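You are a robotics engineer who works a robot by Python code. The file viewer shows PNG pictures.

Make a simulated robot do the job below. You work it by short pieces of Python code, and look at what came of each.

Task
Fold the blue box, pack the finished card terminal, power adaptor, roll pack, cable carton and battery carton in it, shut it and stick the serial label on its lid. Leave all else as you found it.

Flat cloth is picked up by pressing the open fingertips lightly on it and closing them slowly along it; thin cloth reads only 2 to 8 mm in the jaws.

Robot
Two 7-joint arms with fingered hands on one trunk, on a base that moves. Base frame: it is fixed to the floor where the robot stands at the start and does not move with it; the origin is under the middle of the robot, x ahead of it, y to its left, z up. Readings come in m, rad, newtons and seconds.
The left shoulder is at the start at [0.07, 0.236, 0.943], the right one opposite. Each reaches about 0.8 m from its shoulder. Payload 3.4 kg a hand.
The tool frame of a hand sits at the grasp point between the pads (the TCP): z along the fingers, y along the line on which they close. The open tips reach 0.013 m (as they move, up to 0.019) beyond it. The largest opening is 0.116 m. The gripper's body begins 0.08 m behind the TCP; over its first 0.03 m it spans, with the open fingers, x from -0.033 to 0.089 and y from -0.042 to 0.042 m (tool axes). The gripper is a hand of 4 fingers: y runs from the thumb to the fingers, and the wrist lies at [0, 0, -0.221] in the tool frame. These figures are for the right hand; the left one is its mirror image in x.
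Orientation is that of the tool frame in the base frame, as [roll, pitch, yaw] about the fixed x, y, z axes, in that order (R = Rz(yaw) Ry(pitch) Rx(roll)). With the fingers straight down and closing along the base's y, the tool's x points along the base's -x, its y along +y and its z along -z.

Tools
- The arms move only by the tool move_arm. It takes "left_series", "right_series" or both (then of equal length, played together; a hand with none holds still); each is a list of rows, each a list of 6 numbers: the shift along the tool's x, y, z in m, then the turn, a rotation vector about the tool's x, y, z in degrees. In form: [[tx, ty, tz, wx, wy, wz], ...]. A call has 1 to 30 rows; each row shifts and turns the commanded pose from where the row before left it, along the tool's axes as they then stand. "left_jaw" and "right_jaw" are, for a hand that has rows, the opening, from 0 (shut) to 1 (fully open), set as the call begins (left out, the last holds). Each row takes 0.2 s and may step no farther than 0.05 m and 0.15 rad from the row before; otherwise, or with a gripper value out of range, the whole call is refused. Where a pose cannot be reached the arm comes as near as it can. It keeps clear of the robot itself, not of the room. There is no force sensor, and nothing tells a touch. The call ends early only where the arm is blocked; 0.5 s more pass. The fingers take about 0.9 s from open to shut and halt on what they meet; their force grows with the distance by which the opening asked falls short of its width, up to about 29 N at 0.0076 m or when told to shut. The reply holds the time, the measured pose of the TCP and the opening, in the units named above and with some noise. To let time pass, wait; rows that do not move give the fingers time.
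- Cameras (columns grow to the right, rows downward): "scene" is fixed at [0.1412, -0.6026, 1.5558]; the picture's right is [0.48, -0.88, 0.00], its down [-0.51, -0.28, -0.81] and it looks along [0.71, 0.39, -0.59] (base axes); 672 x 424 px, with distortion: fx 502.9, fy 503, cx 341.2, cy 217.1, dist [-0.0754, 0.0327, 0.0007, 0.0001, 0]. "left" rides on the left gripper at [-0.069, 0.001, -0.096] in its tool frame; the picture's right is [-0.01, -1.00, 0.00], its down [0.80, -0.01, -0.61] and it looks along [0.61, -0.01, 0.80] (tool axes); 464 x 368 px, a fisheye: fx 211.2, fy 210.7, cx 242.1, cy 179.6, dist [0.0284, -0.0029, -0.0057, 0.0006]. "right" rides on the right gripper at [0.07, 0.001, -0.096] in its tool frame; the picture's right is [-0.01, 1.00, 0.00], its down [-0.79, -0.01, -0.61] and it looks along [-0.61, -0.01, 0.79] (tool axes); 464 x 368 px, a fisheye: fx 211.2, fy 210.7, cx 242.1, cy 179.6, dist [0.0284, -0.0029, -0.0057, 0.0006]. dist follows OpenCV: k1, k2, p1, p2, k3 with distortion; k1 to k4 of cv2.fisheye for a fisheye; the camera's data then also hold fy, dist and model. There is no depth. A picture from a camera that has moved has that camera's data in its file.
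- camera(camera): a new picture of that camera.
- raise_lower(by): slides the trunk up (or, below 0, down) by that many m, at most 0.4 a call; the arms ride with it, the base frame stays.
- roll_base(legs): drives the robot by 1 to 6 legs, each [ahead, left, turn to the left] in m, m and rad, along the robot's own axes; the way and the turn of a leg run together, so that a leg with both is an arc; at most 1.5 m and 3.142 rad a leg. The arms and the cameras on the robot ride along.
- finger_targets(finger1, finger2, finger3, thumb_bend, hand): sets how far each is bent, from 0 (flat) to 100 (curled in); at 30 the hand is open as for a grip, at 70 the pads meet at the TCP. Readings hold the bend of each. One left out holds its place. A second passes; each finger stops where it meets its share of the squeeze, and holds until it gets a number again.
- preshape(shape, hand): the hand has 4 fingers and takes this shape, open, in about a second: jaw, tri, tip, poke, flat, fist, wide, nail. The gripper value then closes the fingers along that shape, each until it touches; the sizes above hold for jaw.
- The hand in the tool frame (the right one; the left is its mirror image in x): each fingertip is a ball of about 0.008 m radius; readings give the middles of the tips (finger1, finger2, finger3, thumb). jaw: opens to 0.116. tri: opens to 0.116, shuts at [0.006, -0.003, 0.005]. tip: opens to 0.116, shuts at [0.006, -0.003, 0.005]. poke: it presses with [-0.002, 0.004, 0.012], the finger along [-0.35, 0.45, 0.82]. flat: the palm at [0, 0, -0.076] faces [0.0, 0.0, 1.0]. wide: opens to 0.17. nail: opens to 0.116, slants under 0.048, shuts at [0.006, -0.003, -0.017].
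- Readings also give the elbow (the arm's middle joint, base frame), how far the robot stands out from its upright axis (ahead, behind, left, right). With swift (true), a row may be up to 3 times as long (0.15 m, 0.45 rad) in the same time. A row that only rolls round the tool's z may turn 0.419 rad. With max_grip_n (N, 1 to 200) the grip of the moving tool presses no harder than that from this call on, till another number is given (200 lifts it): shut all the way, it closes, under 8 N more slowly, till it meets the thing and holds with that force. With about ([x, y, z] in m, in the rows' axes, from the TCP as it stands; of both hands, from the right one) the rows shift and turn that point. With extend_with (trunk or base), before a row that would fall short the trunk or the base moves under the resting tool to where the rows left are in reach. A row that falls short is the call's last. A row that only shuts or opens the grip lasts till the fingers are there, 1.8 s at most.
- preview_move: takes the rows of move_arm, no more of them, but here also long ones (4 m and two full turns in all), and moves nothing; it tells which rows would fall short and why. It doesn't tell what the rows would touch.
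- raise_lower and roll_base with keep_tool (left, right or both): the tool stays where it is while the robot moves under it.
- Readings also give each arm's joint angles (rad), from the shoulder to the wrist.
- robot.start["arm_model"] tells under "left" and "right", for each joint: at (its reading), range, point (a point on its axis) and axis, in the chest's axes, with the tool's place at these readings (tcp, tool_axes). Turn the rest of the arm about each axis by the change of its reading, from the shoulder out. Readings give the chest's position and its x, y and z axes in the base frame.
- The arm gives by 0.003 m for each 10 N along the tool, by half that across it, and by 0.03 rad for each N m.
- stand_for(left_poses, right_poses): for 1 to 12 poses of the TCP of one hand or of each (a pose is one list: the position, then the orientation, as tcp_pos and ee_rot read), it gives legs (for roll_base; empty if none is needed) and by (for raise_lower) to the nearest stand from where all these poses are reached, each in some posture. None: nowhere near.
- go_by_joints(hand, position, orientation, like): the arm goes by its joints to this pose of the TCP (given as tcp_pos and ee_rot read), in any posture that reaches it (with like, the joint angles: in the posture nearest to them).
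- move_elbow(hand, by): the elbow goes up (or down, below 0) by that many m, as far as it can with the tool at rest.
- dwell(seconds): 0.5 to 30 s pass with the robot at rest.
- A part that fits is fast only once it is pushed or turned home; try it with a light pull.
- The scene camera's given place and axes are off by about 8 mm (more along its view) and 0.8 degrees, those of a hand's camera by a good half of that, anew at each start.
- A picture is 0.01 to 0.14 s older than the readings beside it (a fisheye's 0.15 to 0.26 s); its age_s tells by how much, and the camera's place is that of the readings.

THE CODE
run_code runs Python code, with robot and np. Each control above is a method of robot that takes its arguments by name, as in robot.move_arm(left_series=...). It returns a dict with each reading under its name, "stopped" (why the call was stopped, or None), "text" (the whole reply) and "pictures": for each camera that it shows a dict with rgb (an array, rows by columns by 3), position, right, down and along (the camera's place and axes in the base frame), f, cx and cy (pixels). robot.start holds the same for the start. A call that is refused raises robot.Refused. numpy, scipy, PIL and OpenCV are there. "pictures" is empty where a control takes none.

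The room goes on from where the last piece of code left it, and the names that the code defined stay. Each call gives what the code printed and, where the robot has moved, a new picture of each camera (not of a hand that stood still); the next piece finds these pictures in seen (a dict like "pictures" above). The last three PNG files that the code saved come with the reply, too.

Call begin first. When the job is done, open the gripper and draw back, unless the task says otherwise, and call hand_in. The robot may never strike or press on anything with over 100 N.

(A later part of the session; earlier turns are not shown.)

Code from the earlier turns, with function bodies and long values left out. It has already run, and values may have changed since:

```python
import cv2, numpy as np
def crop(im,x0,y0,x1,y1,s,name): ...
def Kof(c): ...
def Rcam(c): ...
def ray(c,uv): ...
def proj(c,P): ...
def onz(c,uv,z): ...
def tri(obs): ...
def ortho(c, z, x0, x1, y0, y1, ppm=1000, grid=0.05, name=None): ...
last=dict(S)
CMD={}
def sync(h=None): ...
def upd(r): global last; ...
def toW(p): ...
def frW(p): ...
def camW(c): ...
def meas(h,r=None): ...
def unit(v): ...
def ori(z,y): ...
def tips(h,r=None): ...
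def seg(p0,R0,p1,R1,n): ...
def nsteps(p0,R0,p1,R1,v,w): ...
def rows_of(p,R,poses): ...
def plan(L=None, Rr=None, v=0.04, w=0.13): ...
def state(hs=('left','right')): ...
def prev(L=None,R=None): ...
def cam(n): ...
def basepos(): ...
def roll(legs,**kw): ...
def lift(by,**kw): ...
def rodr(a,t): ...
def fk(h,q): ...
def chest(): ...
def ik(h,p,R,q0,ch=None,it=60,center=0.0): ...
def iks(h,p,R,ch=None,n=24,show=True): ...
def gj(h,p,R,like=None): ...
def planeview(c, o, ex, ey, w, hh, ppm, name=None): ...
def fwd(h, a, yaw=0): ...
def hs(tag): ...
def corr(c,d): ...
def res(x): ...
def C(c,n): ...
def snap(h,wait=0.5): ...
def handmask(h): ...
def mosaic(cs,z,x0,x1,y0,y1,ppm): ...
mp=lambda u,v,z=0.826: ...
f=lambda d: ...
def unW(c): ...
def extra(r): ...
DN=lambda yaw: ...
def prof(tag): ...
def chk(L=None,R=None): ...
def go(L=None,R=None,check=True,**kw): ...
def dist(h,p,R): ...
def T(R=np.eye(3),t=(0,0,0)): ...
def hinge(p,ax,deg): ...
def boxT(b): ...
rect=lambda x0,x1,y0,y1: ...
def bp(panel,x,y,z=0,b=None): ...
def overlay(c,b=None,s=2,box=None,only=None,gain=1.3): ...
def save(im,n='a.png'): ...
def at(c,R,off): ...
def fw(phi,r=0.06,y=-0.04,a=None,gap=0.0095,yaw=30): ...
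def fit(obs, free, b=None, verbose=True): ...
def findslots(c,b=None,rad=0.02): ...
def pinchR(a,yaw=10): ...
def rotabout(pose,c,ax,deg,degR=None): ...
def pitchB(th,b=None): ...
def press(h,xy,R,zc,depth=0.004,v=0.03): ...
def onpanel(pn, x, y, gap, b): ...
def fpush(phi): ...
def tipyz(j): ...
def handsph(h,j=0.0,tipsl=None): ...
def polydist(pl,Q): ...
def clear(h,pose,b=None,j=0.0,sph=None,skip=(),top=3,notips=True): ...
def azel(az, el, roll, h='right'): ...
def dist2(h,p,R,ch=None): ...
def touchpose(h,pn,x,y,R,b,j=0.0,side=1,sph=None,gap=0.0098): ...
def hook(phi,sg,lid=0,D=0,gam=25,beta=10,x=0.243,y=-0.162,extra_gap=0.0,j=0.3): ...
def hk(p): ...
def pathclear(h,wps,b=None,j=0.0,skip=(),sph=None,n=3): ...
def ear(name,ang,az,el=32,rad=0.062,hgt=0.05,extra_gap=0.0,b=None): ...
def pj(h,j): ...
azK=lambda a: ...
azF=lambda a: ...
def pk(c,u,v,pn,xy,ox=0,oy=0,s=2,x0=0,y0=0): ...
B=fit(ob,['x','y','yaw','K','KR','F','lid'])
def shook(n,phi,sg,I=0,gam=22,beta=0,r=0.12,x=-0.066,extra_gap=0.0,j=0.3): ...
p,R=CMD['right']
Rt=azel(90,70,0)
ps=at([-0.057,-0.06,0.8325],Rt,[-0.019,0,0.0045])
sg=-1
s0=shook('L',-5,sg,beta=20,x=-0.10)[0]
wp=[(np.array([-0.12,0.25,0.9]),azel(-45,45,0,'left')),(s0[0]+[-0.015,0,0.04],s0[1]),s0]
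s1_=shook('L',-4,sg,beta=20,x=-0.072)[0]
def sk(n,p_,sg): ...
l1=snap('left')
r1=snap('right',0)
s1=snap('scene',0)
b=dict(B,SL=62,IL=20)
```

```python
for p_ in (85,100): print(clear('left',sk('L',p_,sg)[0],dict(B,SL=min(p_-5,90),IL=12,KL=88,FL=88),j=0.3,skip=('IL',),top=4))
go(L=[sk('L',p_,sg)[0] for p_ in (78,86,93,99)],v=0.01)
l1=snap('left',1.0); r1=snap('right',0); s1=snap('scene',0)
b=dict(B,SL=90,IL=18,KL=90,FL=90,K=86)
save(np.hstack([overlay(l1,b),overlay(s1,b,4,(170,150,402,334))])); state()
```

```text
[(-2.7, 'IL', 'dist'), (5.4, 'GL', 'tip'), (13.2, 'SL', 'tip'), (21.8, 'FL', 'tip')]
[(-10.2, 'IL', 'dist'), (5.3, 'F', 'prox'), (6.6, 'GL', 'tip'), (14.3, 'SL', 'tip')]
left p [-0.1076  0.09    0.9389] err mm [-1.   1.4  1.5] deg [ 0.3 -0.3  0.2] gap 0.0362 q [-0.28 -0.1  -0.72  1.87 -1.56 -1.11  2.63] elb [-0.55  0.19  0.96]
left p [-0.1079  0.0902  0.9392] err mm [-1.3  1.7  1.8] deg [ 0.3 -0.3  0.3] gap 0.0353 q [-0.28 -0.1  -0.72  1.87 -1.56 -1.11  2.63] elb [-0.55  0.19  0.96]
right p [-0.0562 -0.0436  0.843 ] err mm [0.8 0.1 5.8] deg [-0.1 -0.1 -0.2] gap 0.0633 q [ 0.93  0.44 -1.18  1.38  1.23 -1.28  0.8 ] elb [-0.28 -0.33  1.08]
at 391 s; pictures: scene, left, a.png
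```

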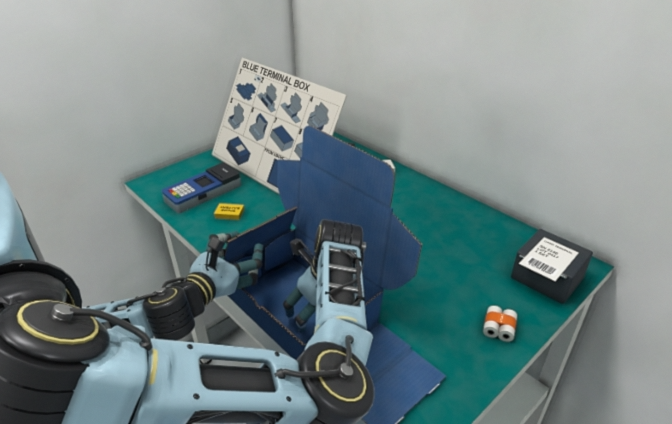

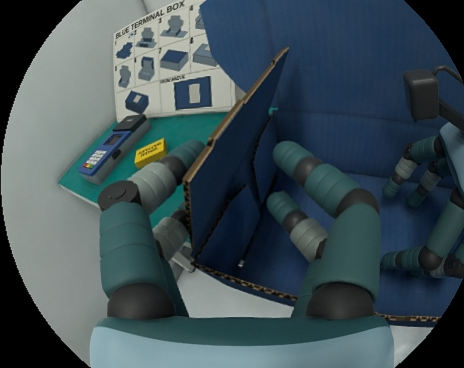

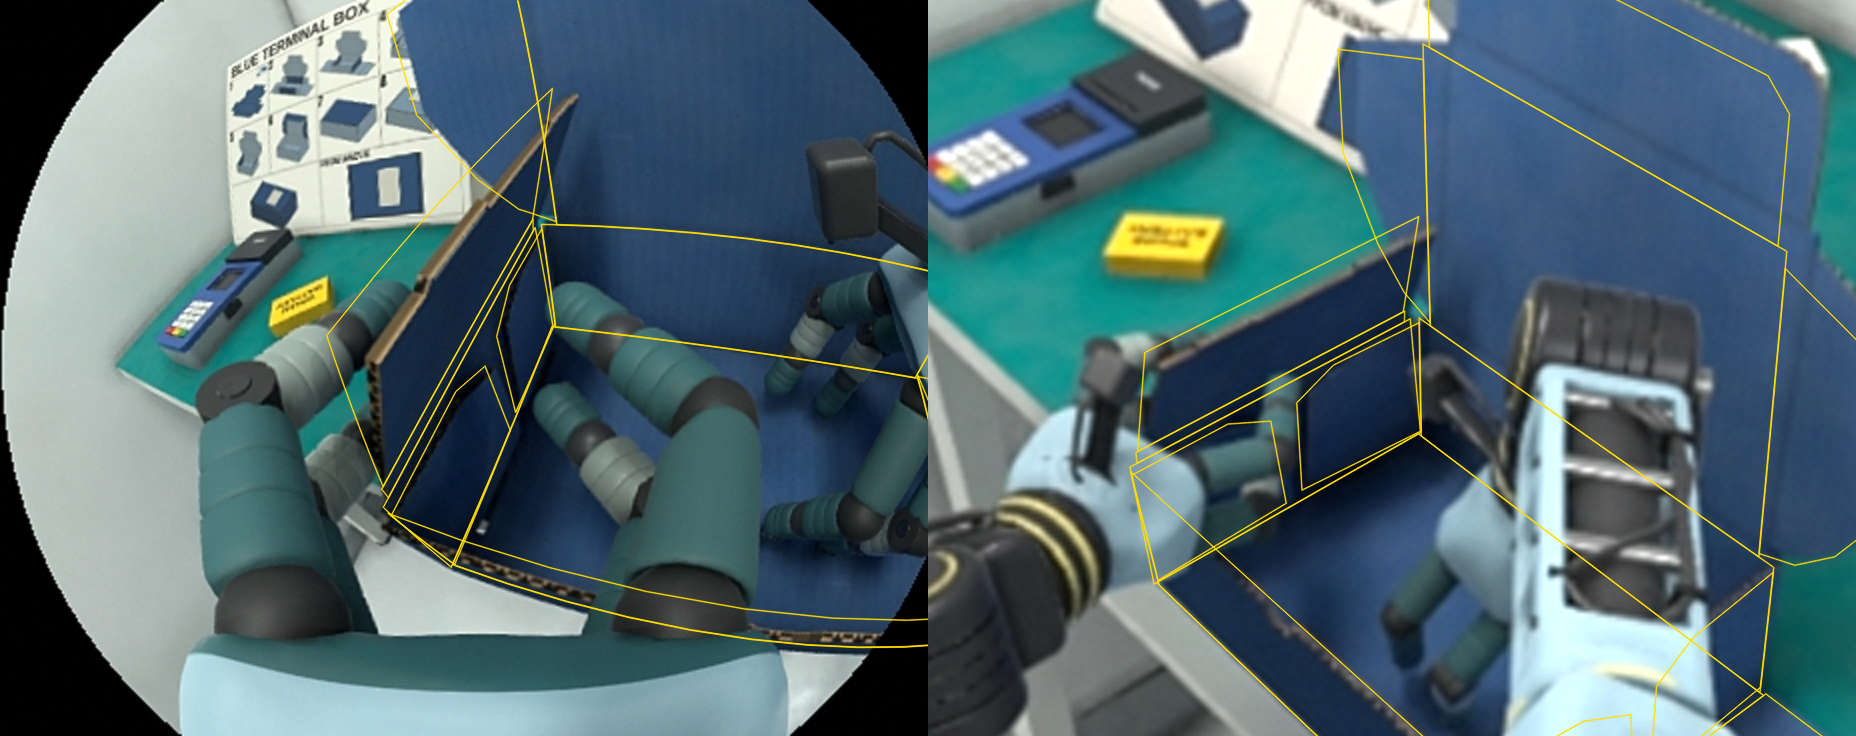

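```python
go(L=[sk('L',p_,sg)[0] for p_ in (90,80,70,60,52)],v=0.012,quiet=True)
p,R=CMD['left']; go(L=(p+[-0.06,0,0],None),v=0.015)
l1=snap('left'); s1=snap('scene',0)
B.update(SL=58,IL=2,KL=80,FL=84,K=85,F=85)
save(np.hstack([overlay(l1),overlay(s1,B,4,(170,150,402,334))]))
def strad(n,psi,j,phi=90,r=0.052,el=None,back=0.0,x=0.0):
    s=1 if n=='L' else -1; h='left' if n=='L' else 'right'; b=dict(B); b['S'+n]=phi; b['I'+n]=psi; M=boxT(b)['base']
    ty,tz=tipyz(j); ci=onpanel('I'+n,x,s*(0.2205+r),0.0098+back,b); out=s*M[:3,1]; up=M[:3,2]
    if el is None:
        u=(ci-bp('base',x,s*0.133,b=b))@out; c=np.clip((0.0098-u)/(2*ty),-1,1); el=np.degrees(np.arcsin(c))
    e=np.radians(el); yv=-out*np.sin(e)+up*np.cos(e); zv=-out*np.cos(e)-up*np.sin(e)
    R=ori(zv,yv); return at(ci,R,[0,ty,tz]),b,el
for a in (dict(psi=2,j=.55,phi=58,el=25,back=0.012),dict(psi=15,j=.55,phi=75,el=25),dict(psi=30,j=.55),dict(psi=60,j=.55),dict(psi=90,j=.55),dict(psi=110,j=.53),dict(psi=130,j=.43),dict(psi=150,j=.33),dict(psi=165,j=.23),dict(psi=180,j=.12)):
    ps,b,el=strad('L',**a); b.update(KL=90,FL=90); q,e,m,pts=ik('left',*ps,[0.5,0.6,-0.8,1.6,1.5,-1.3,-0.5],center=0.3)
    print(a,round(el),ps[0].round(3),(ps[1][:,0]).round(1),clear('left',ps,b,j=a['j'],skip=('IL','SL'),top=4),q.round(2),round(e,3))
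```

```text
left p [-0.1672  0.1845  0.9265] err mm [-1.3  1.4  1.4] deg [0.1 0.1 0.1] gap 0.0349 q [-0.79 -0.09 -0.31  2.44 -0.73 -0.62  2.63] elb [-0.67  0.2   1.02]
{'psi': 2, 'j': 0.55, 'phi': 58, 'el': 25, 'back': 0.012} 25 [-0.059  0.233  0.897] [ 1. -0.  0.] [(16.8, 'IL', 'dist'), (31.4, 'table', 'tip'), (33.5, 'battery', 'prox'), (47.0, 'GL', 'tip')] [ 0.58  0.66 -0.44  0.98  1.91 -1.58 -1.73] 0.0
{'psi': 15, 'j': 0.55, 'phi': 75, 'el': 25} 25 [-0.059  0.174  0.925] [ 1. -0.  0.] [(12.6, 'IL', 'dist'), (36.3, 'GL', 'tip'), (52.3, 'SL', 'dist'), (57.9, 'FL', 'tip')] [ 0.53  0.65 -0.44  1.23  1.89 -1.47 -1.53] 0.0
{'psi': 30, 'j': 0.55} 22 [-0.059  0.121  0.925] [ 1. -0.  0.] [(2.9, 'KL', 'tip'), (2.9, 'FL', 'tip'), (9.0, 'GL', 'tip'), (17.1, 'IL', 'dist')] [ 0.5   0.54 -0.43  1.27  1.84 -1.41 -1.49] 0.0
{'psi': 60, 'j': 0.55} 43 [-0.059  0.107  0.918] [ 1. -0.  0.] [(2.9, 'KL', 'tip'), (2.9, 'FL', 'tip'), (9.5, 'GL', 'tip'), (15.7, 'SL', 'dist')] [ 0.7   0.69 -0.78  1.47  1.67 -1.27 -1.18] 0.0
{'psi': 90, 'j': 0.55} 59 [-0.059  0.1    0.901] [ 1. -0.  0.] [(2.9, 'KL', 'tip'), (2.9, 'FL', 'tip'), (13.0, 'SL', 'dist'), (15.9, 'GL', 'tip')] [ 0.92  0.69 -1.07  1.52  1.52 -1.25 -0.95] 0.0
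{'psi': 110, 'j': 0.53} 64 [-0.059  0.099  0.885] [ 1. -0.  0.] [(2.9, 'KL', 'tip'), (2.9, 'FL', 'tip'), (12.2, 'SL', 'dist'), (15.4, 'IL', 'dist')] [ 0.95  0.66 -1.14  1.5   1.45 -1.26 -0.9 ] 0.0
{'psi': 130, 'j': 0.43} 77 [-0.059  0.101  0.877] [ 1. -0. -0.] [(2.9, 'KL', 'tip'), (2.9, 'FL', 'tip'), (10.1, 'SL', 'dist'), (15.2, 'IL', 'dist')] [ 1.12  0.58 -1.36  1.48  1.36 -1.33 -0.73] 0.0
{'psi': 150, 'j': 0.33} 79 [-0.059  0.106  0.863] [ 1. -0.  0.] [(2.9, 'KL', 'tip'), (2.9, 'FL', 'tip'), (10.7, 'SL', 'dist'), (12.7, 'IL', 'dist')] [ 1.11  0.57 -1.37  1.46  1.32 -1.33 -0.73] 0.0
{'psi': 165, 'j': 0.23} 81 [-0.059  0.112  0.857] [ 1. -0. -0.] [(2.9, 'KL', 'tip'), (2.9, 'FL', 'tip'), (10.6, 'IL', 'dist'), (11.2, 'SL', 'dist')] [ 1.11  0.56 -1.39  1.45  1.3  -1.34 -0.73] 0.0
{'psi': 180, 'j': 0.12} 79 [-0.059  0.118  0.852] [ 1. -0.  0.] [(2.9, 'KL', 'tip'), (2.9, 'FL', 'tip'), (6.8, 'IL', 'dist'), (7.7, 'GL', 'prox')] [ 1.06  0.6  -1.33  1.45  1.31 -1.32 -0.78] 0.0
at 395 s; pictures: scene, left, a.png
```

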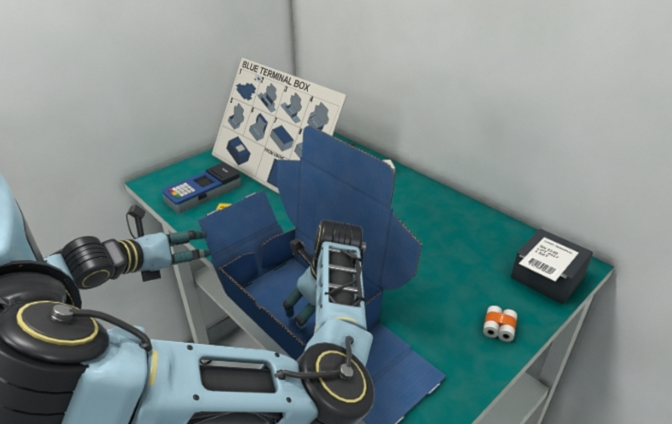

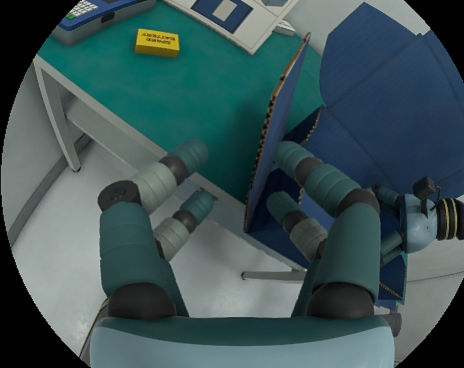

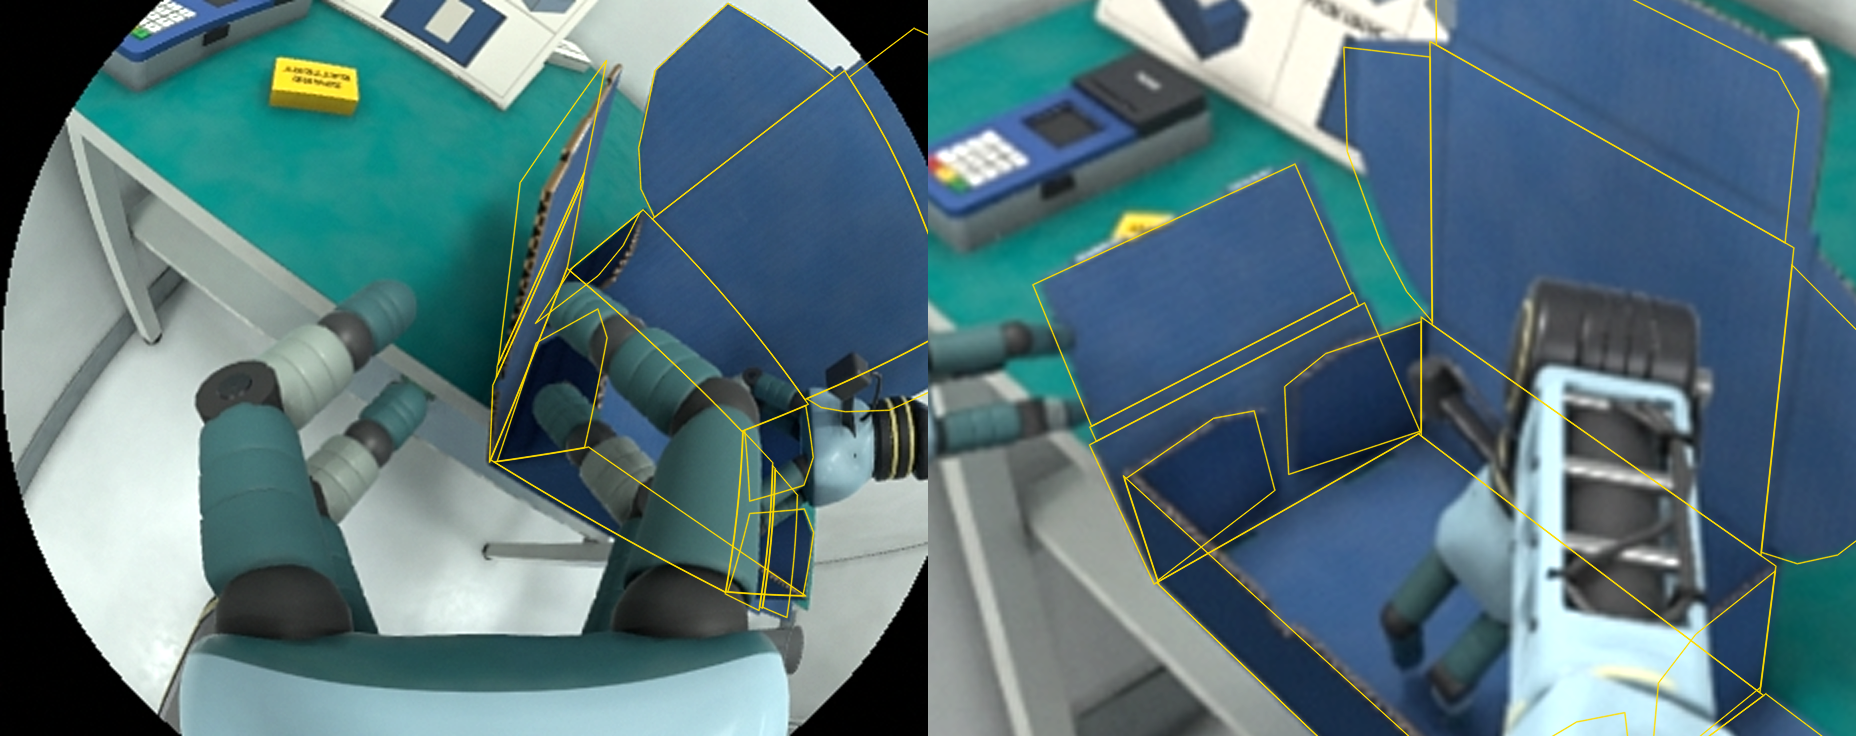

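```python
B.update(SL=59,IL=5)
pj('left',0.55)
s0=strad('L',5,.55,phi=59,el=25,back=0.012)[0]
wp=[(np.array([-0.19,0.22,0.925]),azel(-20,25,0,'left')),(np.array([-0.17,0.27,0.92]),azel(-55,30,-40,'left')),(np.array([-0.11,0.28,0.915]),azel(-85,28,-85,'left')),(s0[0]+[0,0.03,0.005],s0[1]),s0]
print(s0[1].round(2),azel(-90,25,-90,'left').round(2))
print(chk(L=wp),pathclear('left',wp,j=.55,n=4))
```

```text
[[ 1.   -0.   -0.01]
 [-0.01 -0.42 -0.91]
 [ 0.    0.91 -0.42]] [[-1.    0.    0.  ]
 [-0.    0.42 -0.91]
 [-0.   -0.91 -0.42]]
[] [(12.4, 'IL', 'tip', 0.99), (25.6, 'battery', 'prox', 0.93), (25.8, 'F', 'tip', 0.0), (27.6, 'FL', 'tip', 0.0)]
at 396 s; pictures: scene, left
```

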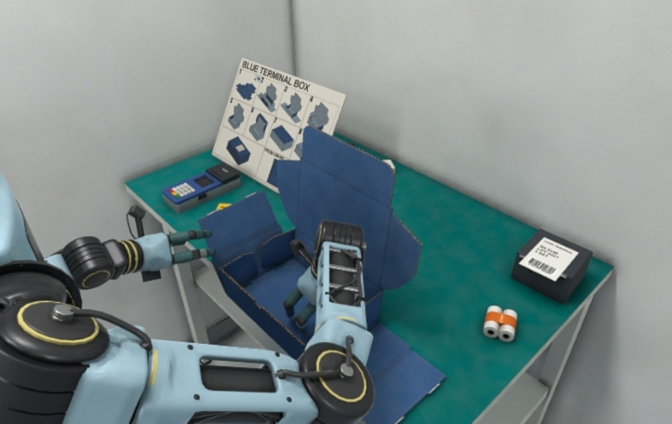

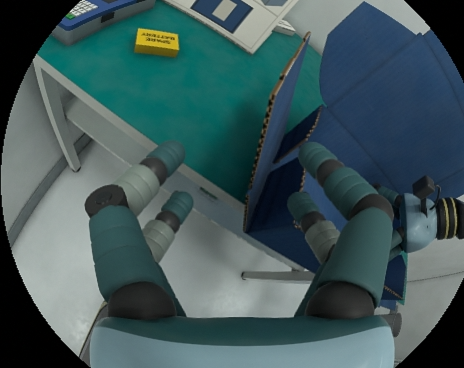

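```python
wp=[(np.array([-0.19,0.22,0.925]),azel(-20,25,0,'left')),(np.array([-0.17,0.27,0.92]),azel(-55,30,40,'left')),(np.array([-0.11,0.28,0.915]),azel(-85,28,85,'left')),(s0[0]+[0,0.03,0.005],s0[1]),s0]
print(pathclear('left',wp,j=.55,n=4))
go(L=wp,v=0.025)
seq=[dict(psi=8,j=.55,phi=62,el=25),dict(psi=15,j=.55,phi=72,el=25),dict(psi=22,j=.55,phi=82,el=25),dict(psi=32,j=.55),dict(psi=45,j=.55),dict(psi=60,j=.55),dict(psi=75,j=.55),dict(psi=90,j=.55)]
go(L=[strad('L',**a)[0] for a in seq],v=0.008,w=0.08)
l1=snap('left'); s1=snap('scene',0)
b=dict(B,SL=90,IL=90,KL=90,FL=90)
save(np.hstack([overlay(l1,b),overlay(s1,b,4,(170,150,402,334))])); state()
```

```text
[(12.4, 'IL', 'tip', 0.98), (25.6, 'battery', 'prox', 0.9), (25.8, 'F', 'tip', 0.0), (27.6, 'FL', 'tip', 0.0)]
Traceback (most recent call last):
  File "code65", line 4, in <module>
    go(L=wp,v=0.025)
    ~~^^^^^^^^^^^^^^
  File "code24", line 13, in go
    if b: raise RuntimeError('preview: '+' | '.join(b))
          ^^^^^^^^^^^^^^^^^^^^^^^^^^^^^^^^^^^^^^^^^^^^^
RuntimeError: preview: left hand would fall short: row 11 (row 11: joint 1 at its end (1 is at the shoulder); short by 0.005 m and 0.105 rad; another posture of the arm reaches the last pose; with extend_with the robot looks for a place from which the rows are in reach)
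at 396 s; pictures: scene
```

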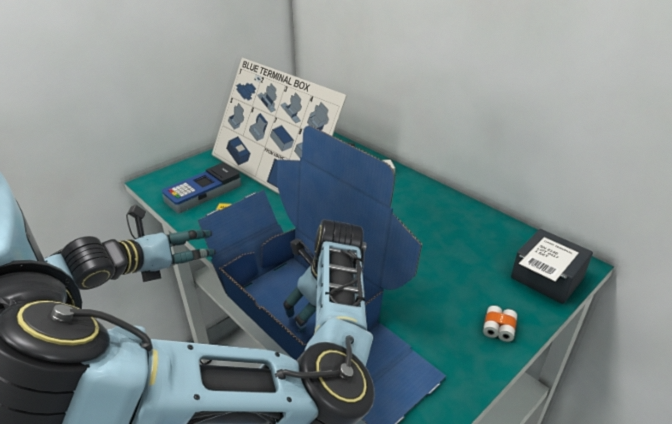

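```python
cands=[]
for x1,z1,el1,r1_ in ((-0.18,0.9,20,0),(-0.18,0.89,15,20),(-0.18,0.9,35,0)):
  for x2,y2,z2,az2,el2,r2_ in ((-0.09,0.28,0.905,-30,35,20),(-0.09,0.28,0.905,-45,45,45),(-0.1,0.28,0.9,-50,20,45)):
    wp=[(np.array([x1,0.27,z1]),azel(-5,el1,r1_,'left')),(np.array([x2,y2,z2]),azel(az2,el2,r2_,'left')),(s0[0]+[0,0.03,0.008],s0[1]),s0]
    c=pathclear('left',wp,j=.55,n=3); k=chk(L=wp); print(x1,z1,el1,az2,el2,c,[a[:70] for a in k])
    if not k: cands.append((c[0][0],wp))
```

```text
-0.18 0.9 20 -30 35 [(4.2, 'IL', 'tip', 0.04), (17.3, 'GL', 'tip', 0.04), (19.7, 'SL', 'tip', 0.04)] []
-0.18 0.9 20 -45 45 [(4.2, 'IL', 'tip', 0.04), (17.3, 'GL', 'tip', 0.04), (19.7, 'SL', 'tip', 0.04)] ['left hand would fall short: row 14 (row 14: joint 1 at its end (1 is a']
-0.18 0.9 20 -50 20 [(4.2, 'IL', 'tip', 0.04), (17.3, 'GL', 'tip', 0.04), (19.7, 'SL', 'tip', 0.04)] []
-0.18 0.89 15 -30 35 [(5.6, 'IL', 'tip', 0.08), (14.6, 'GL', 'tip', 0.06), (15.3, 'SL', 'tip', 0.06)] []
-0.18 0.89 15 -45 45 [(5.6, 'IL', 'tip', 0.08), (14.6, 'GL', 'tip', 0.06), (15.3, 'SL', 'tip', 0.06)] ['left hand would fall short: row 9 (row 9: joint 1 at its end (1 is at ']
-0.18 0.89 15 -50 20 [(5.6, 'IL', 'tip', 0.09), (14.6, 'GL', 'tip', 0.06), (15.3, 'SL', 'tip', 0.06)] []
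-0.18 0.9 35 -30 35 [(2.4, 'IL', 'tip', 0.04), (17.9, 'GL', 'tip', 0.04), (20.0, 'SL', 'tip', 0.04)] []
-0.18 0.9 35 -45 45 [(2.4, 'IL', 'tip', 0.04), (17.9, 'GL', 'tip', 0.04), (20.0, 'SL', 'tip', 0.04)] ['left hand would fall short: row 21, 22, 23, 24, 25, 26, 27, 28, 29, 30']
-0.18 0.9 35 -50 20 [(2.4, 'IL', 'tip', 0.04), (17.9, 'GL', 'tip', 0.04), (20.0, 'SL', 'tip', 0.04)] []
at 396 s; pictures: scene
```

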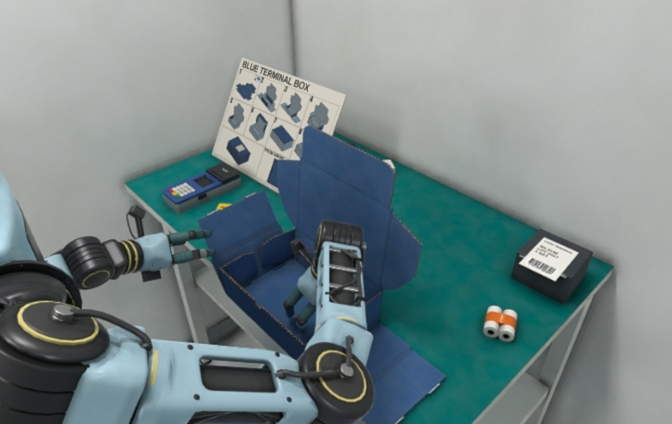

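```python
wp=[(CMD['left'][0]+[-0.008,0,-0.005],None),(np.array([-0.18,0.27,0.9]),azel(-5,20,0,'left')),(np.array([-0.09,0.28,0.905]),azel(-30,35,20,'left')),(s0[0]+[0,0.03,0.008],s0[1]),s0]
go(L=wp,v=0.025)
seq=[dict(psi=8,j=.55,phi=62,el=25),dict(psi=15,j=.55,phi=72,el=25),dict(psi=22,j=.55,phi=82,el=25),dict(psi=32,j=.55),dict(psi=45,j=.55),dict(psi=60,j=.55),dict(psi=75,j=.55),dict(psi=90,j=.55)]
go(L=[strad('L',**a)[0] for a in seq],v=0.008,w=0.08)
l1=snap('left'); s1=snap('scene',0)
b=dict(B,SL=90,IL=90,KL=90,FL=90)
save(np.hstack([overlay(l1,b),overlay(s1,b,4,(170,150,402,334))])); state()
```

```text
left p [-0.0596  0.2299  0.9021] err mm [-1.1  0.6  1.1] deg [-0.   0.3  0.2] gap 0.0635 q [ 0.83  0.9  -1.12  1.05 -0.7   1.34  1.3 ] elb [-0.34  0.43  1.11]
left p [-0.0605  0.1012  0.9014] err mm [-1.1  1.4  0.6] deg [-0.1  0.2  0.1] gap 0.0634 q [ 1.24  0.78 -1.53  1.55 -1.35  1.02  2.19] elb [-0.29  0.41  1.15]
left p [-0.0604  0.1011  0.9016] err mm [-0.9  1.3  0.8] deg [-0.   0.2  0.1] gap 0.0636 q [ 1.25  0.78 -1.53  1.55 -1.36  1.02  2.19] elb [-0.29  0.41  1.15]
right p [-0.0557 -0.0447  0.8425] err mm [ 1.3 -1.   5.3] deg [-0.  -0.   0.1] gap 0.0636 q [ 0.93  0.44 -1.18  1.38  1.23 -1.28  0.8 ] elb [-0.28 -0.33  1.07]
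at 410 s; pictures: scene, left, a.png
```

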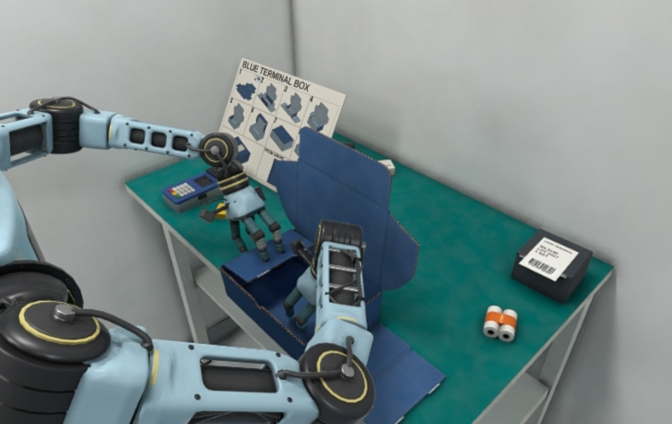

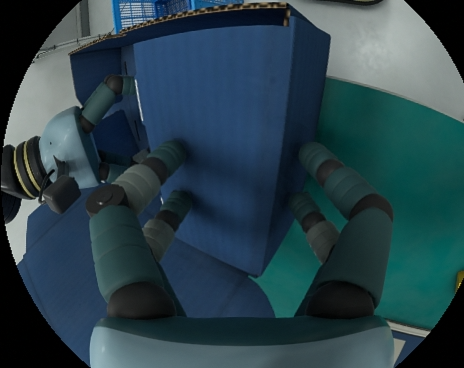

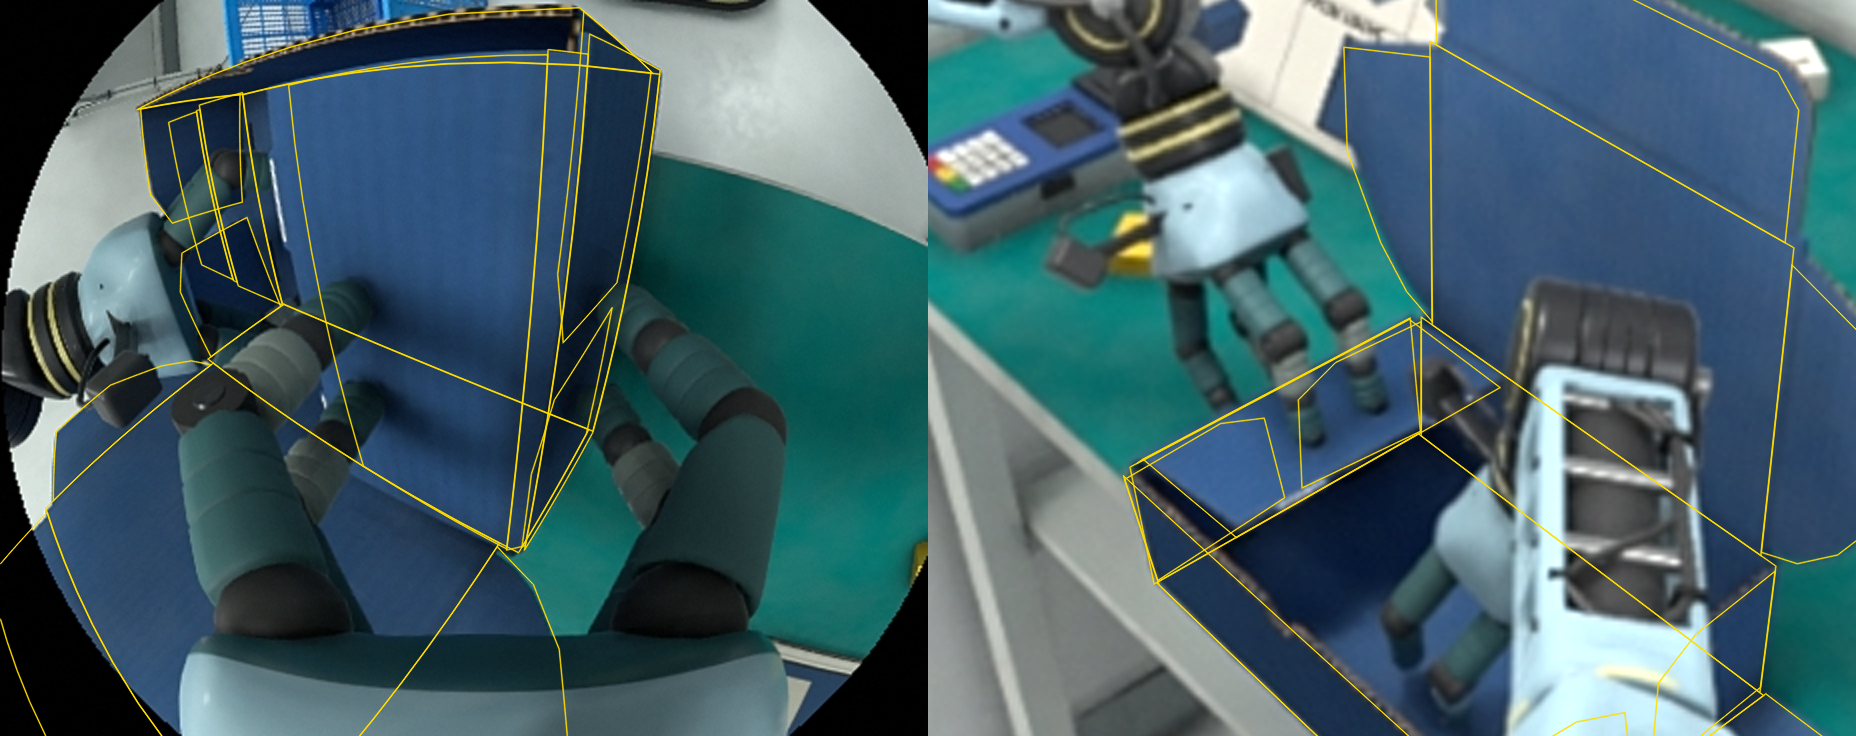

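```python
def sstep(n,psi,j,v=0.004,**kw):
    ps=strad(n,psi,j,**kw)[0]
    go(**({'L':ps,'lj':j} if n=='L' else {'R':ps,'rj':j}),v=v,w=0.05,quiet=True)
for psi,j in ((100,.55),(112,.52),(124,.46),(136,.40),(148,.34)): sstep('L',psi,j)
l1=snap('left'); r1=snap('right',0); s1=snap('scene',0)
b=dict(B,SL=90,IL=148,KL=90,FL=90)
save(np.hstack([l1['rgb'].repeat(2,0).repeat(2,1),overlay(l1,b)])); state(); print(last['left_fingertips'])
```

```text
left p [-0.061   0.1064  0.8668] err mm [-1.6  1.1  1.6] deg [0.  0.2 0.1] gap 0.0389 q [ 1.35  0.58 -1.7   1.5  -1.63  1.18  2.47] elb [-0.26  0.36  1.16]
right p [-0.0558 -0.0448  0.8425] err mm [ 1.2 -1.1  5.3] deg [ 0.1  0.4 -0.2] gap 0.0637 q [ 0.93  0.44 -1.18  1.38  1.24 -1.28  0.8 ] elb [-0.28 -0.33  1.08]
[[-0.0185, 0.0283, 0.0048], [0.0188, 0.0274, 0.0044], [0.0192, -0.0269, 0.0041], [-0.019, -0.0276, 0.0048]]
at 416 s; pictures: scene, left, a.png
```

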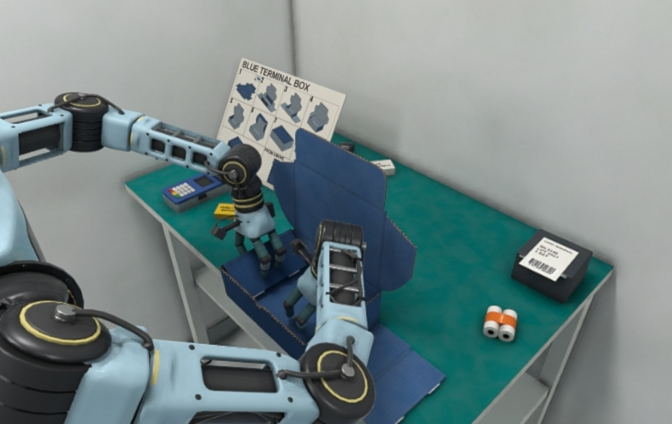

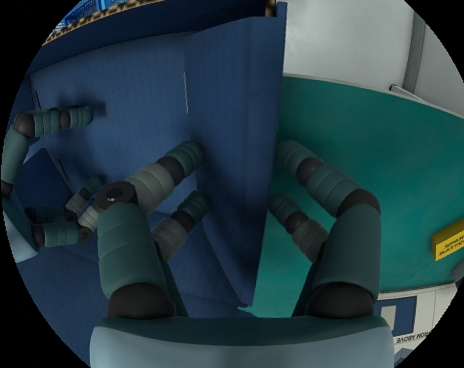

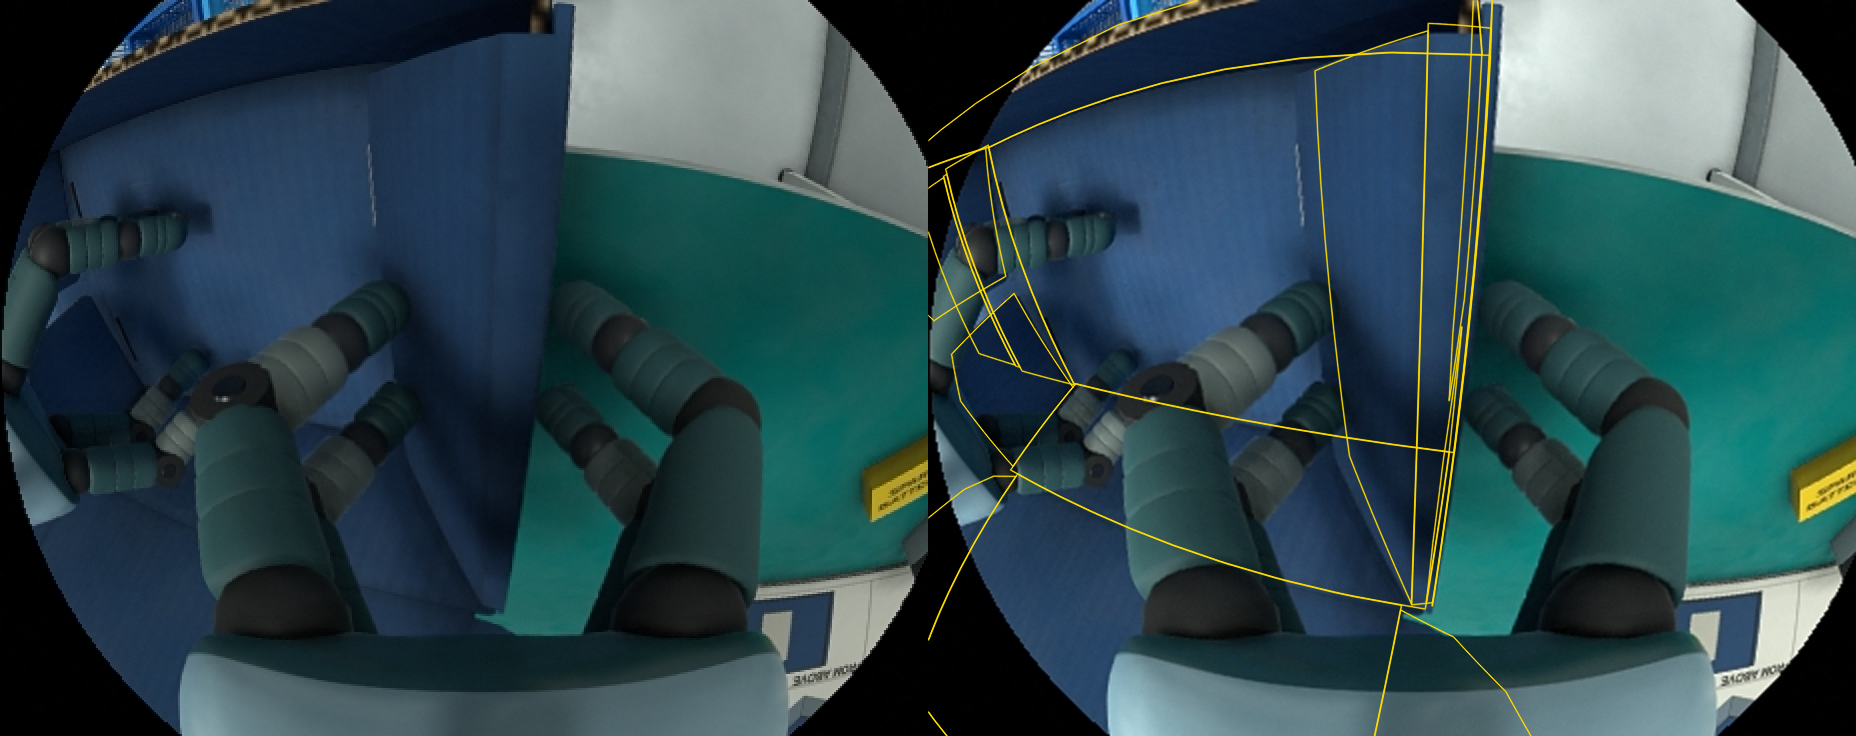

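```python
for psi,j in ((158,.28),(168,.21)): sstep('L',psi,j)
l1=snap('left'); print(last['left_fingertips'],last['left_finger_gap'])
ps=strad('L',180,.115,el=88)[0]
go(L=ps,lj=0.12,v=0.003,w=0.05); l2=snap('left'); print(last['left_fingertips'],last['left_finger_gap'])
go(L=(None,None),lj=0.0,max_grip_n=12); l3=snap('left',1.5); r3=snap('right',0); print(last['left_fingertips'],last['left_finger_gap'])
up=lambda c,g=1.6:np.clip(cv2.resize(c['rgb'],None,fx=2,fy=2,interpolation=cv2.INTER_CUBIC)*g,0,255).astype(np.uint8)
save(np.vstack([np.hstack([up(l1),up(l2)]),np.hstack([up(l3),up(r3)])])); state()
```

```text
[[-0.0193, 0.018, 0.003], [0.0189, 0.0182, 0.0035], [0.0188, -0.0168, 0.0021], [-0.0185, -0.0171, 0.0022]] 0.0279
left p [-0.0595  0.1146  0.859 ] err mm [-0.2 -2.9  5. ] deg [-0.8 -0.3 -0.1] gap 0.0266 q [ 1.37  0.53 -1.74  1.47 -1.7   1.24  2.53] elb [-0.25  0.35  1.17]
[[-0.0188, 0.0162, 0.0021], [0.0192, 0.0155, 0.0026], [0.0184, -0.0159, 0.0025], [-0.019, -0.0157, 0.0015]] 0.0266
left p [-0.0612  0.1126  0.8594] err mm [-1.9 -4.9  5.4] deg [-0.6 -0.2 -0.1] gap 0.0263 q [ 1.37  0.52 -1.74  1.46 -1.7   1.25  2.53] elb [-0.25  0.35  1.17]
[[-0.0189, 0.0185, 0.0021], [0.0194, 0.0182, 0.002], [0.0184, -0.0159, 0.0025], [-0.0188, -0.016, 0.003]] 0.0252
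left p [-0.0612  0.1129  0.8594] err mm [-1.9 -4.6  5.4] deg [-0.5 -0.2 -0.2] gap 0.0252 q [ 1.37  0.52 -1.74  1.46 -1.7   1.25  2.53] elb [-0.25  0.35  1.17]
right p [-0.055  -0.0451  0.8438] err mm [ 2.  -1.4  6.6] deg [0.2 0.2 0. ] gap 0.0646 q [ 0.93  0.44 -1.18  1.37  1.24 -1.28  0.79] elb [-0.28 -0.33  1.08]
at 423 s; pictures: scene, left, a.png
```

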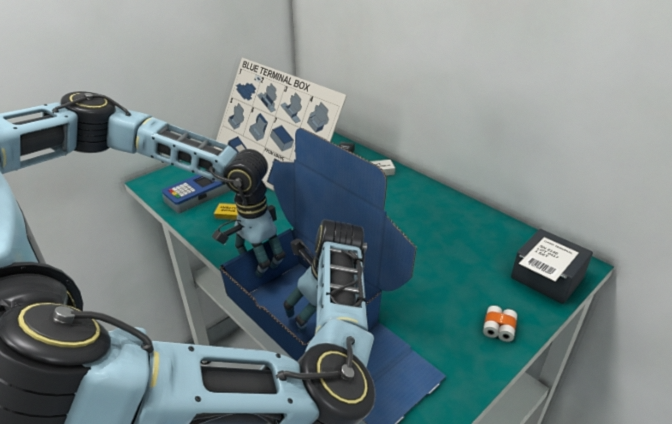

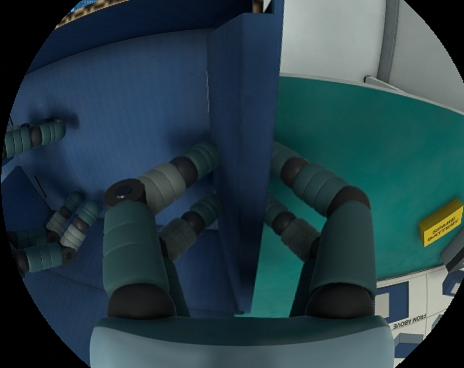

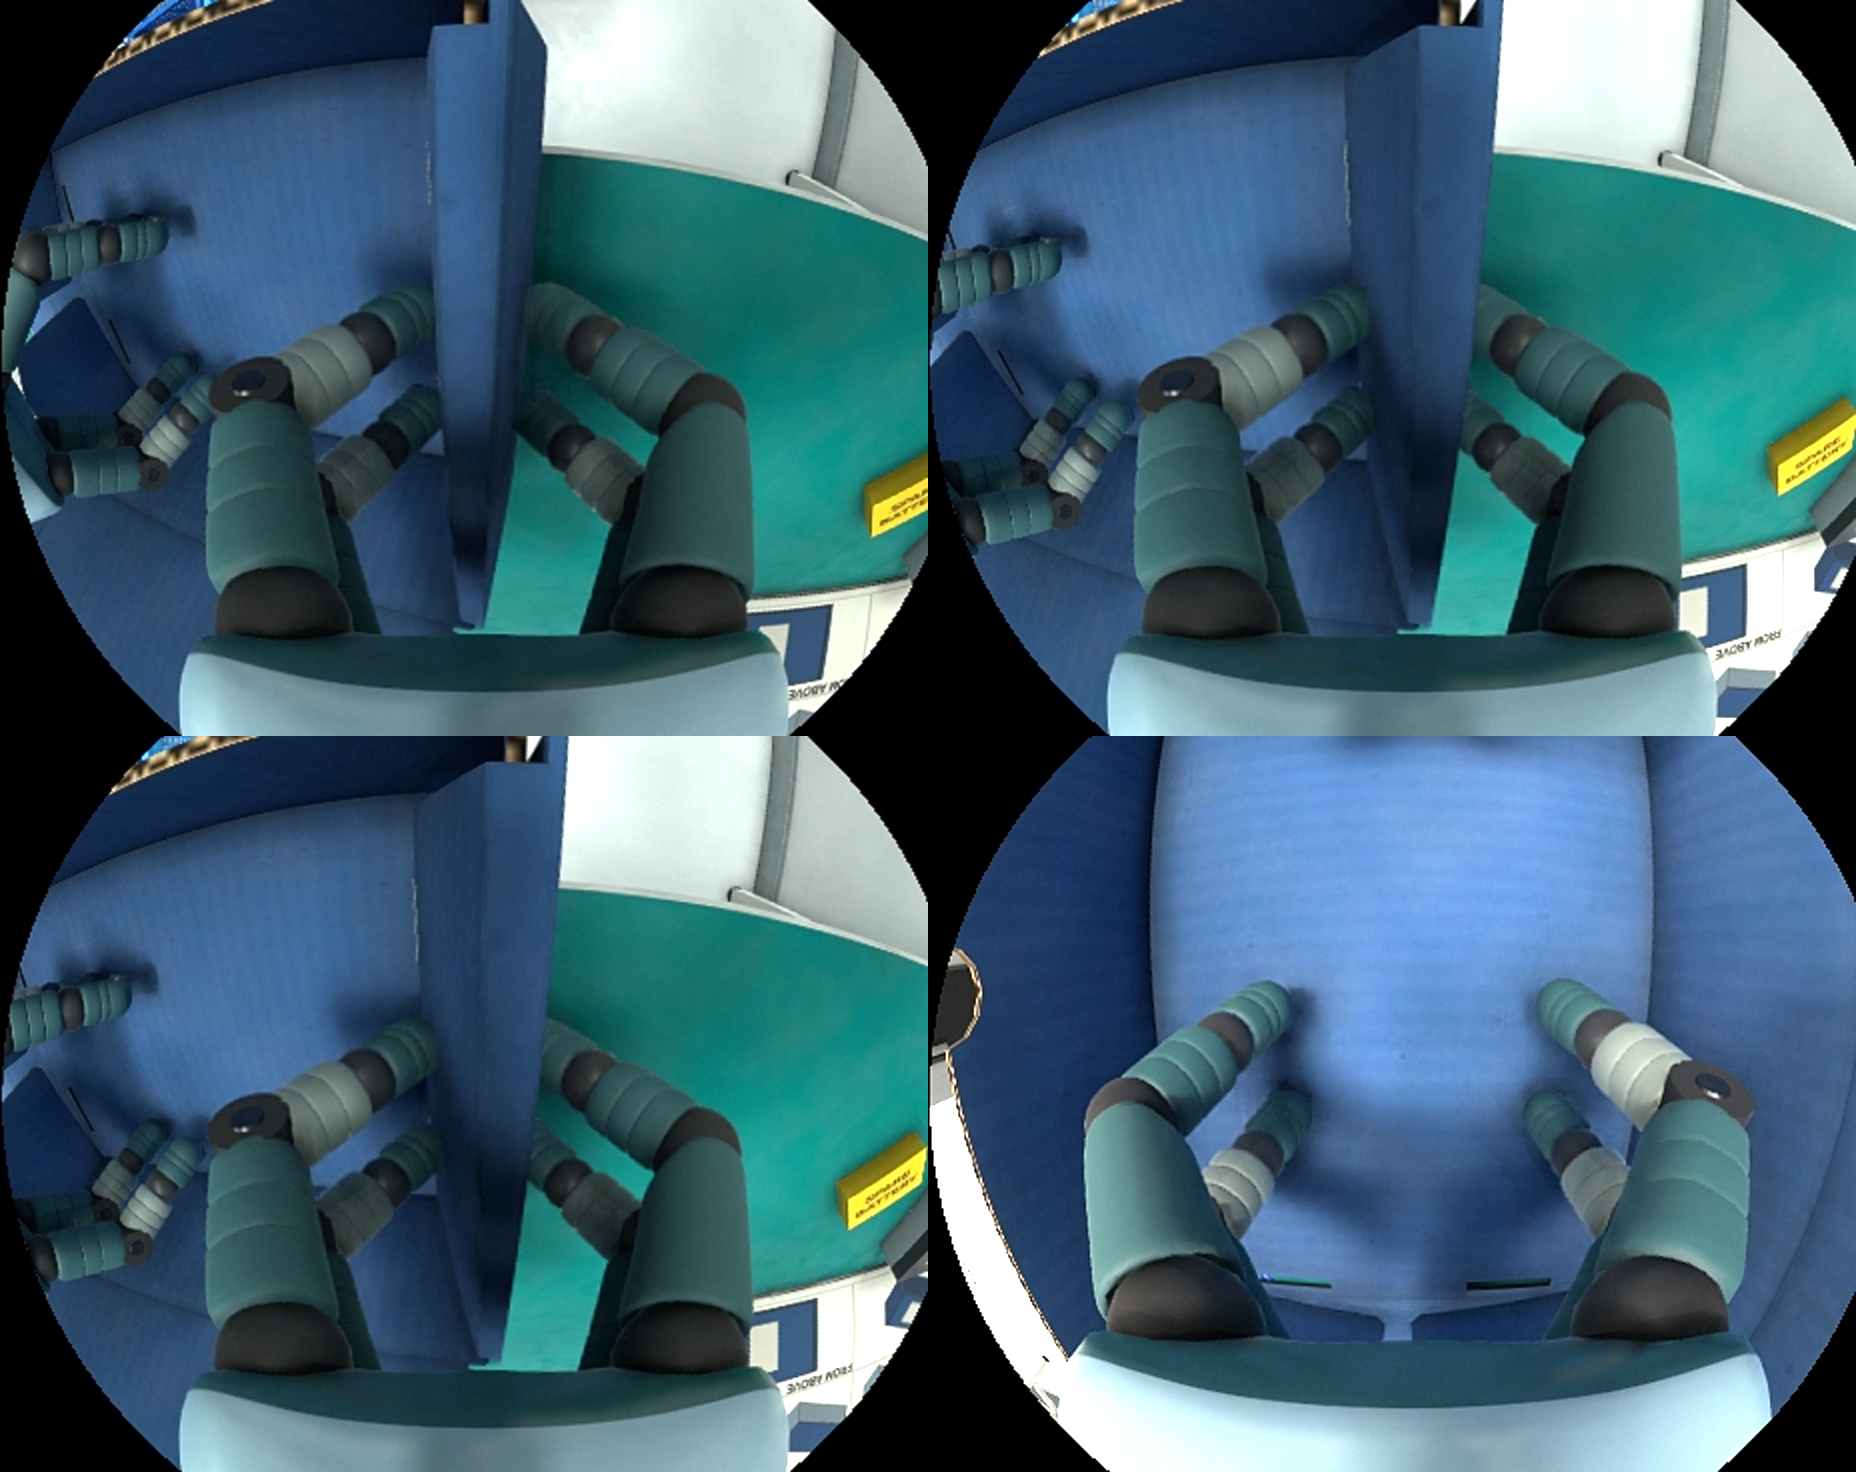

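```python
p,R=CMD['left']
for dz in (0.004,0.007):
    go(L=(p+[0,-0.001,dz],R),v=0.002); upd(robot.dwell(seconds=0.7)); print(last['left_fingertips'],last['left_finger_gap'])
l3=snap('left'); save(up(l3))
```

```text
left p [-0.0606  0.1135  0.8603] err mm [-1.3 -3.   2.3] deg [-0.3 -0.2 -0.1] gap 0.0259 q [ 1.38  0.53 -1.74  1.47 -1.7   1.25  2.53] elb [-0.25  0.35  1.17]
[[-0.019, 0.0187, 0.0036], [0.0192, 0.0188, 0.0034], [0.019, -0.0146, 0.0033], [-0.0188, -0.0149, 0.002]] 0.026
left p [-0.0609  0.1145  0.8616] err mm [-1.6 -2.   0.6] deg [-0.1  0.  -0. ] gap 0.0261 q [ 1.4   0.52 -1.77  1.48 -1.68  1.25  2.54] elb [-0.25  0.35  1.17]
[[-0.019, 0.0187, 0.0036], [0.0192, 0.0188, 0.0034], [0.019, -0.0146, 0.0033], [-0.0188, -0.0149, 0.002]] 0.0261
at 427 s; pictures: scene, a.png
```

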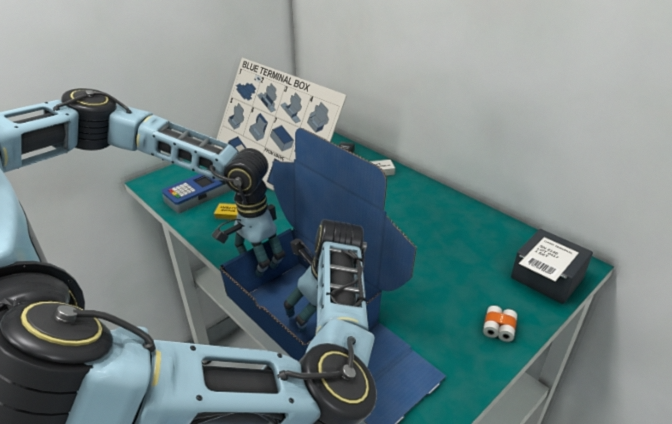

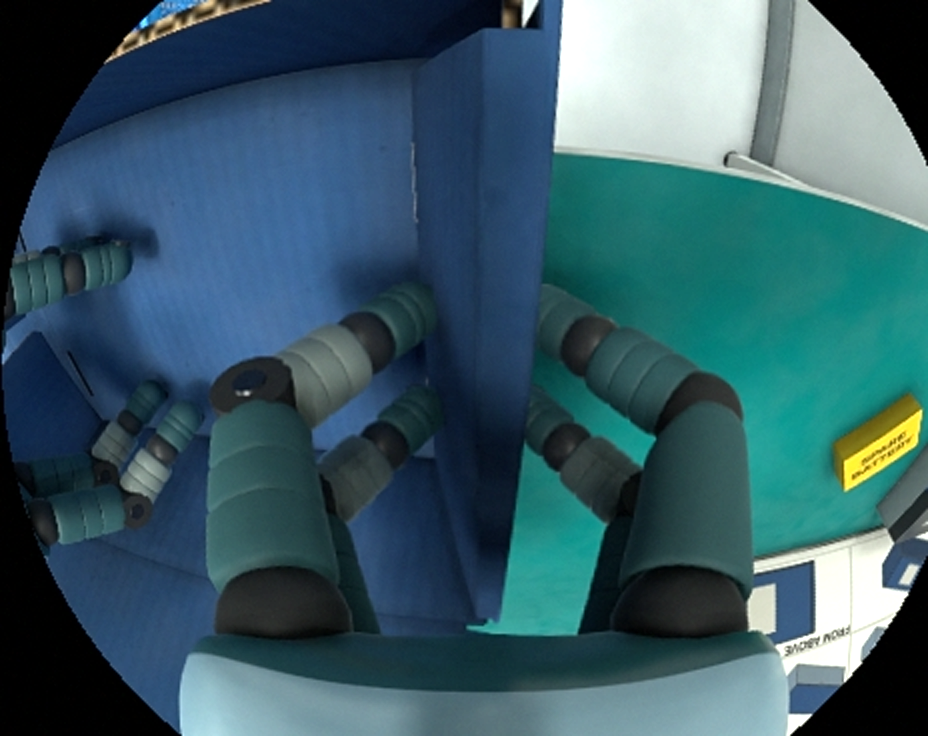

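```python
p,R=CMD['left']; ims=[]
for f,dz in ((18,0.001),(24,0.002),(200,0.003)):
    go(L=(p+[0,0,dz],R),v=0.002,lj=0.0,max_grip_n=f); upd(robot.dwell(seconds=1.0)); print(f,last['left_fingertips'],last['left_finger_gap'])
    ims.append(up(snap('left',0))[0:700,250:700])
    if last['left_finger_gap']<0.016: break
save(np.hstack(ims))
```

```text
left p [-0.061   0.1144  0.8616] err mm [-1.7 -2.1 -0.4] deg [-0.1  0.  -0. ] gap 0.0247 q [ 1.4   0.52 -1.77  1.48 -1.68  1.25  2.54] elb [-0.25  0.34  1.18]
18 [[-0.0195, 0.0162, 0.0026], [0.0188, 0.0177, 0.0033], [0.019, -0.0135, 0.0019], [-0.0188, -0.0149, 0.002]] 0.0237
left p [-0.061   0.1168  0.8626] err mm [-1.7  0.3 -0.4] deg [0.  0.3 0.2] gap 0.0199 q [ 1.4   0.53 -1.77  1.48 -1.67  1.25  2.54] elb [-0.25  0.35  1.18]
24 [[-0.0185, 0.0087, 0.002], [0.0189, 0.0098, 0.0018], [0.0183, -0.0099, 0.001], [-0.0188, -0.0099, 0.0012]] 0.0173
left p [-0.0614  0.1172  0.8633] err mm [-2.1  0.8 -0.7] deg [-0.1  0.2 -0. ] gap 0.0171 q [ 1.4   0.53 -1.76  1.48 -1.67  1.25  2.53] elb [-0.25  0.35  1.18]
200 [[-0.0185, 0.0087, 0.002], [0.0193, 0.0097, 0.0019], [0.0188, -0.0086, 0.0009], [-0.0188, -0.0099, 0.0012]] 0.0171
at 432 s; pictures: scene, left, a.png
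```

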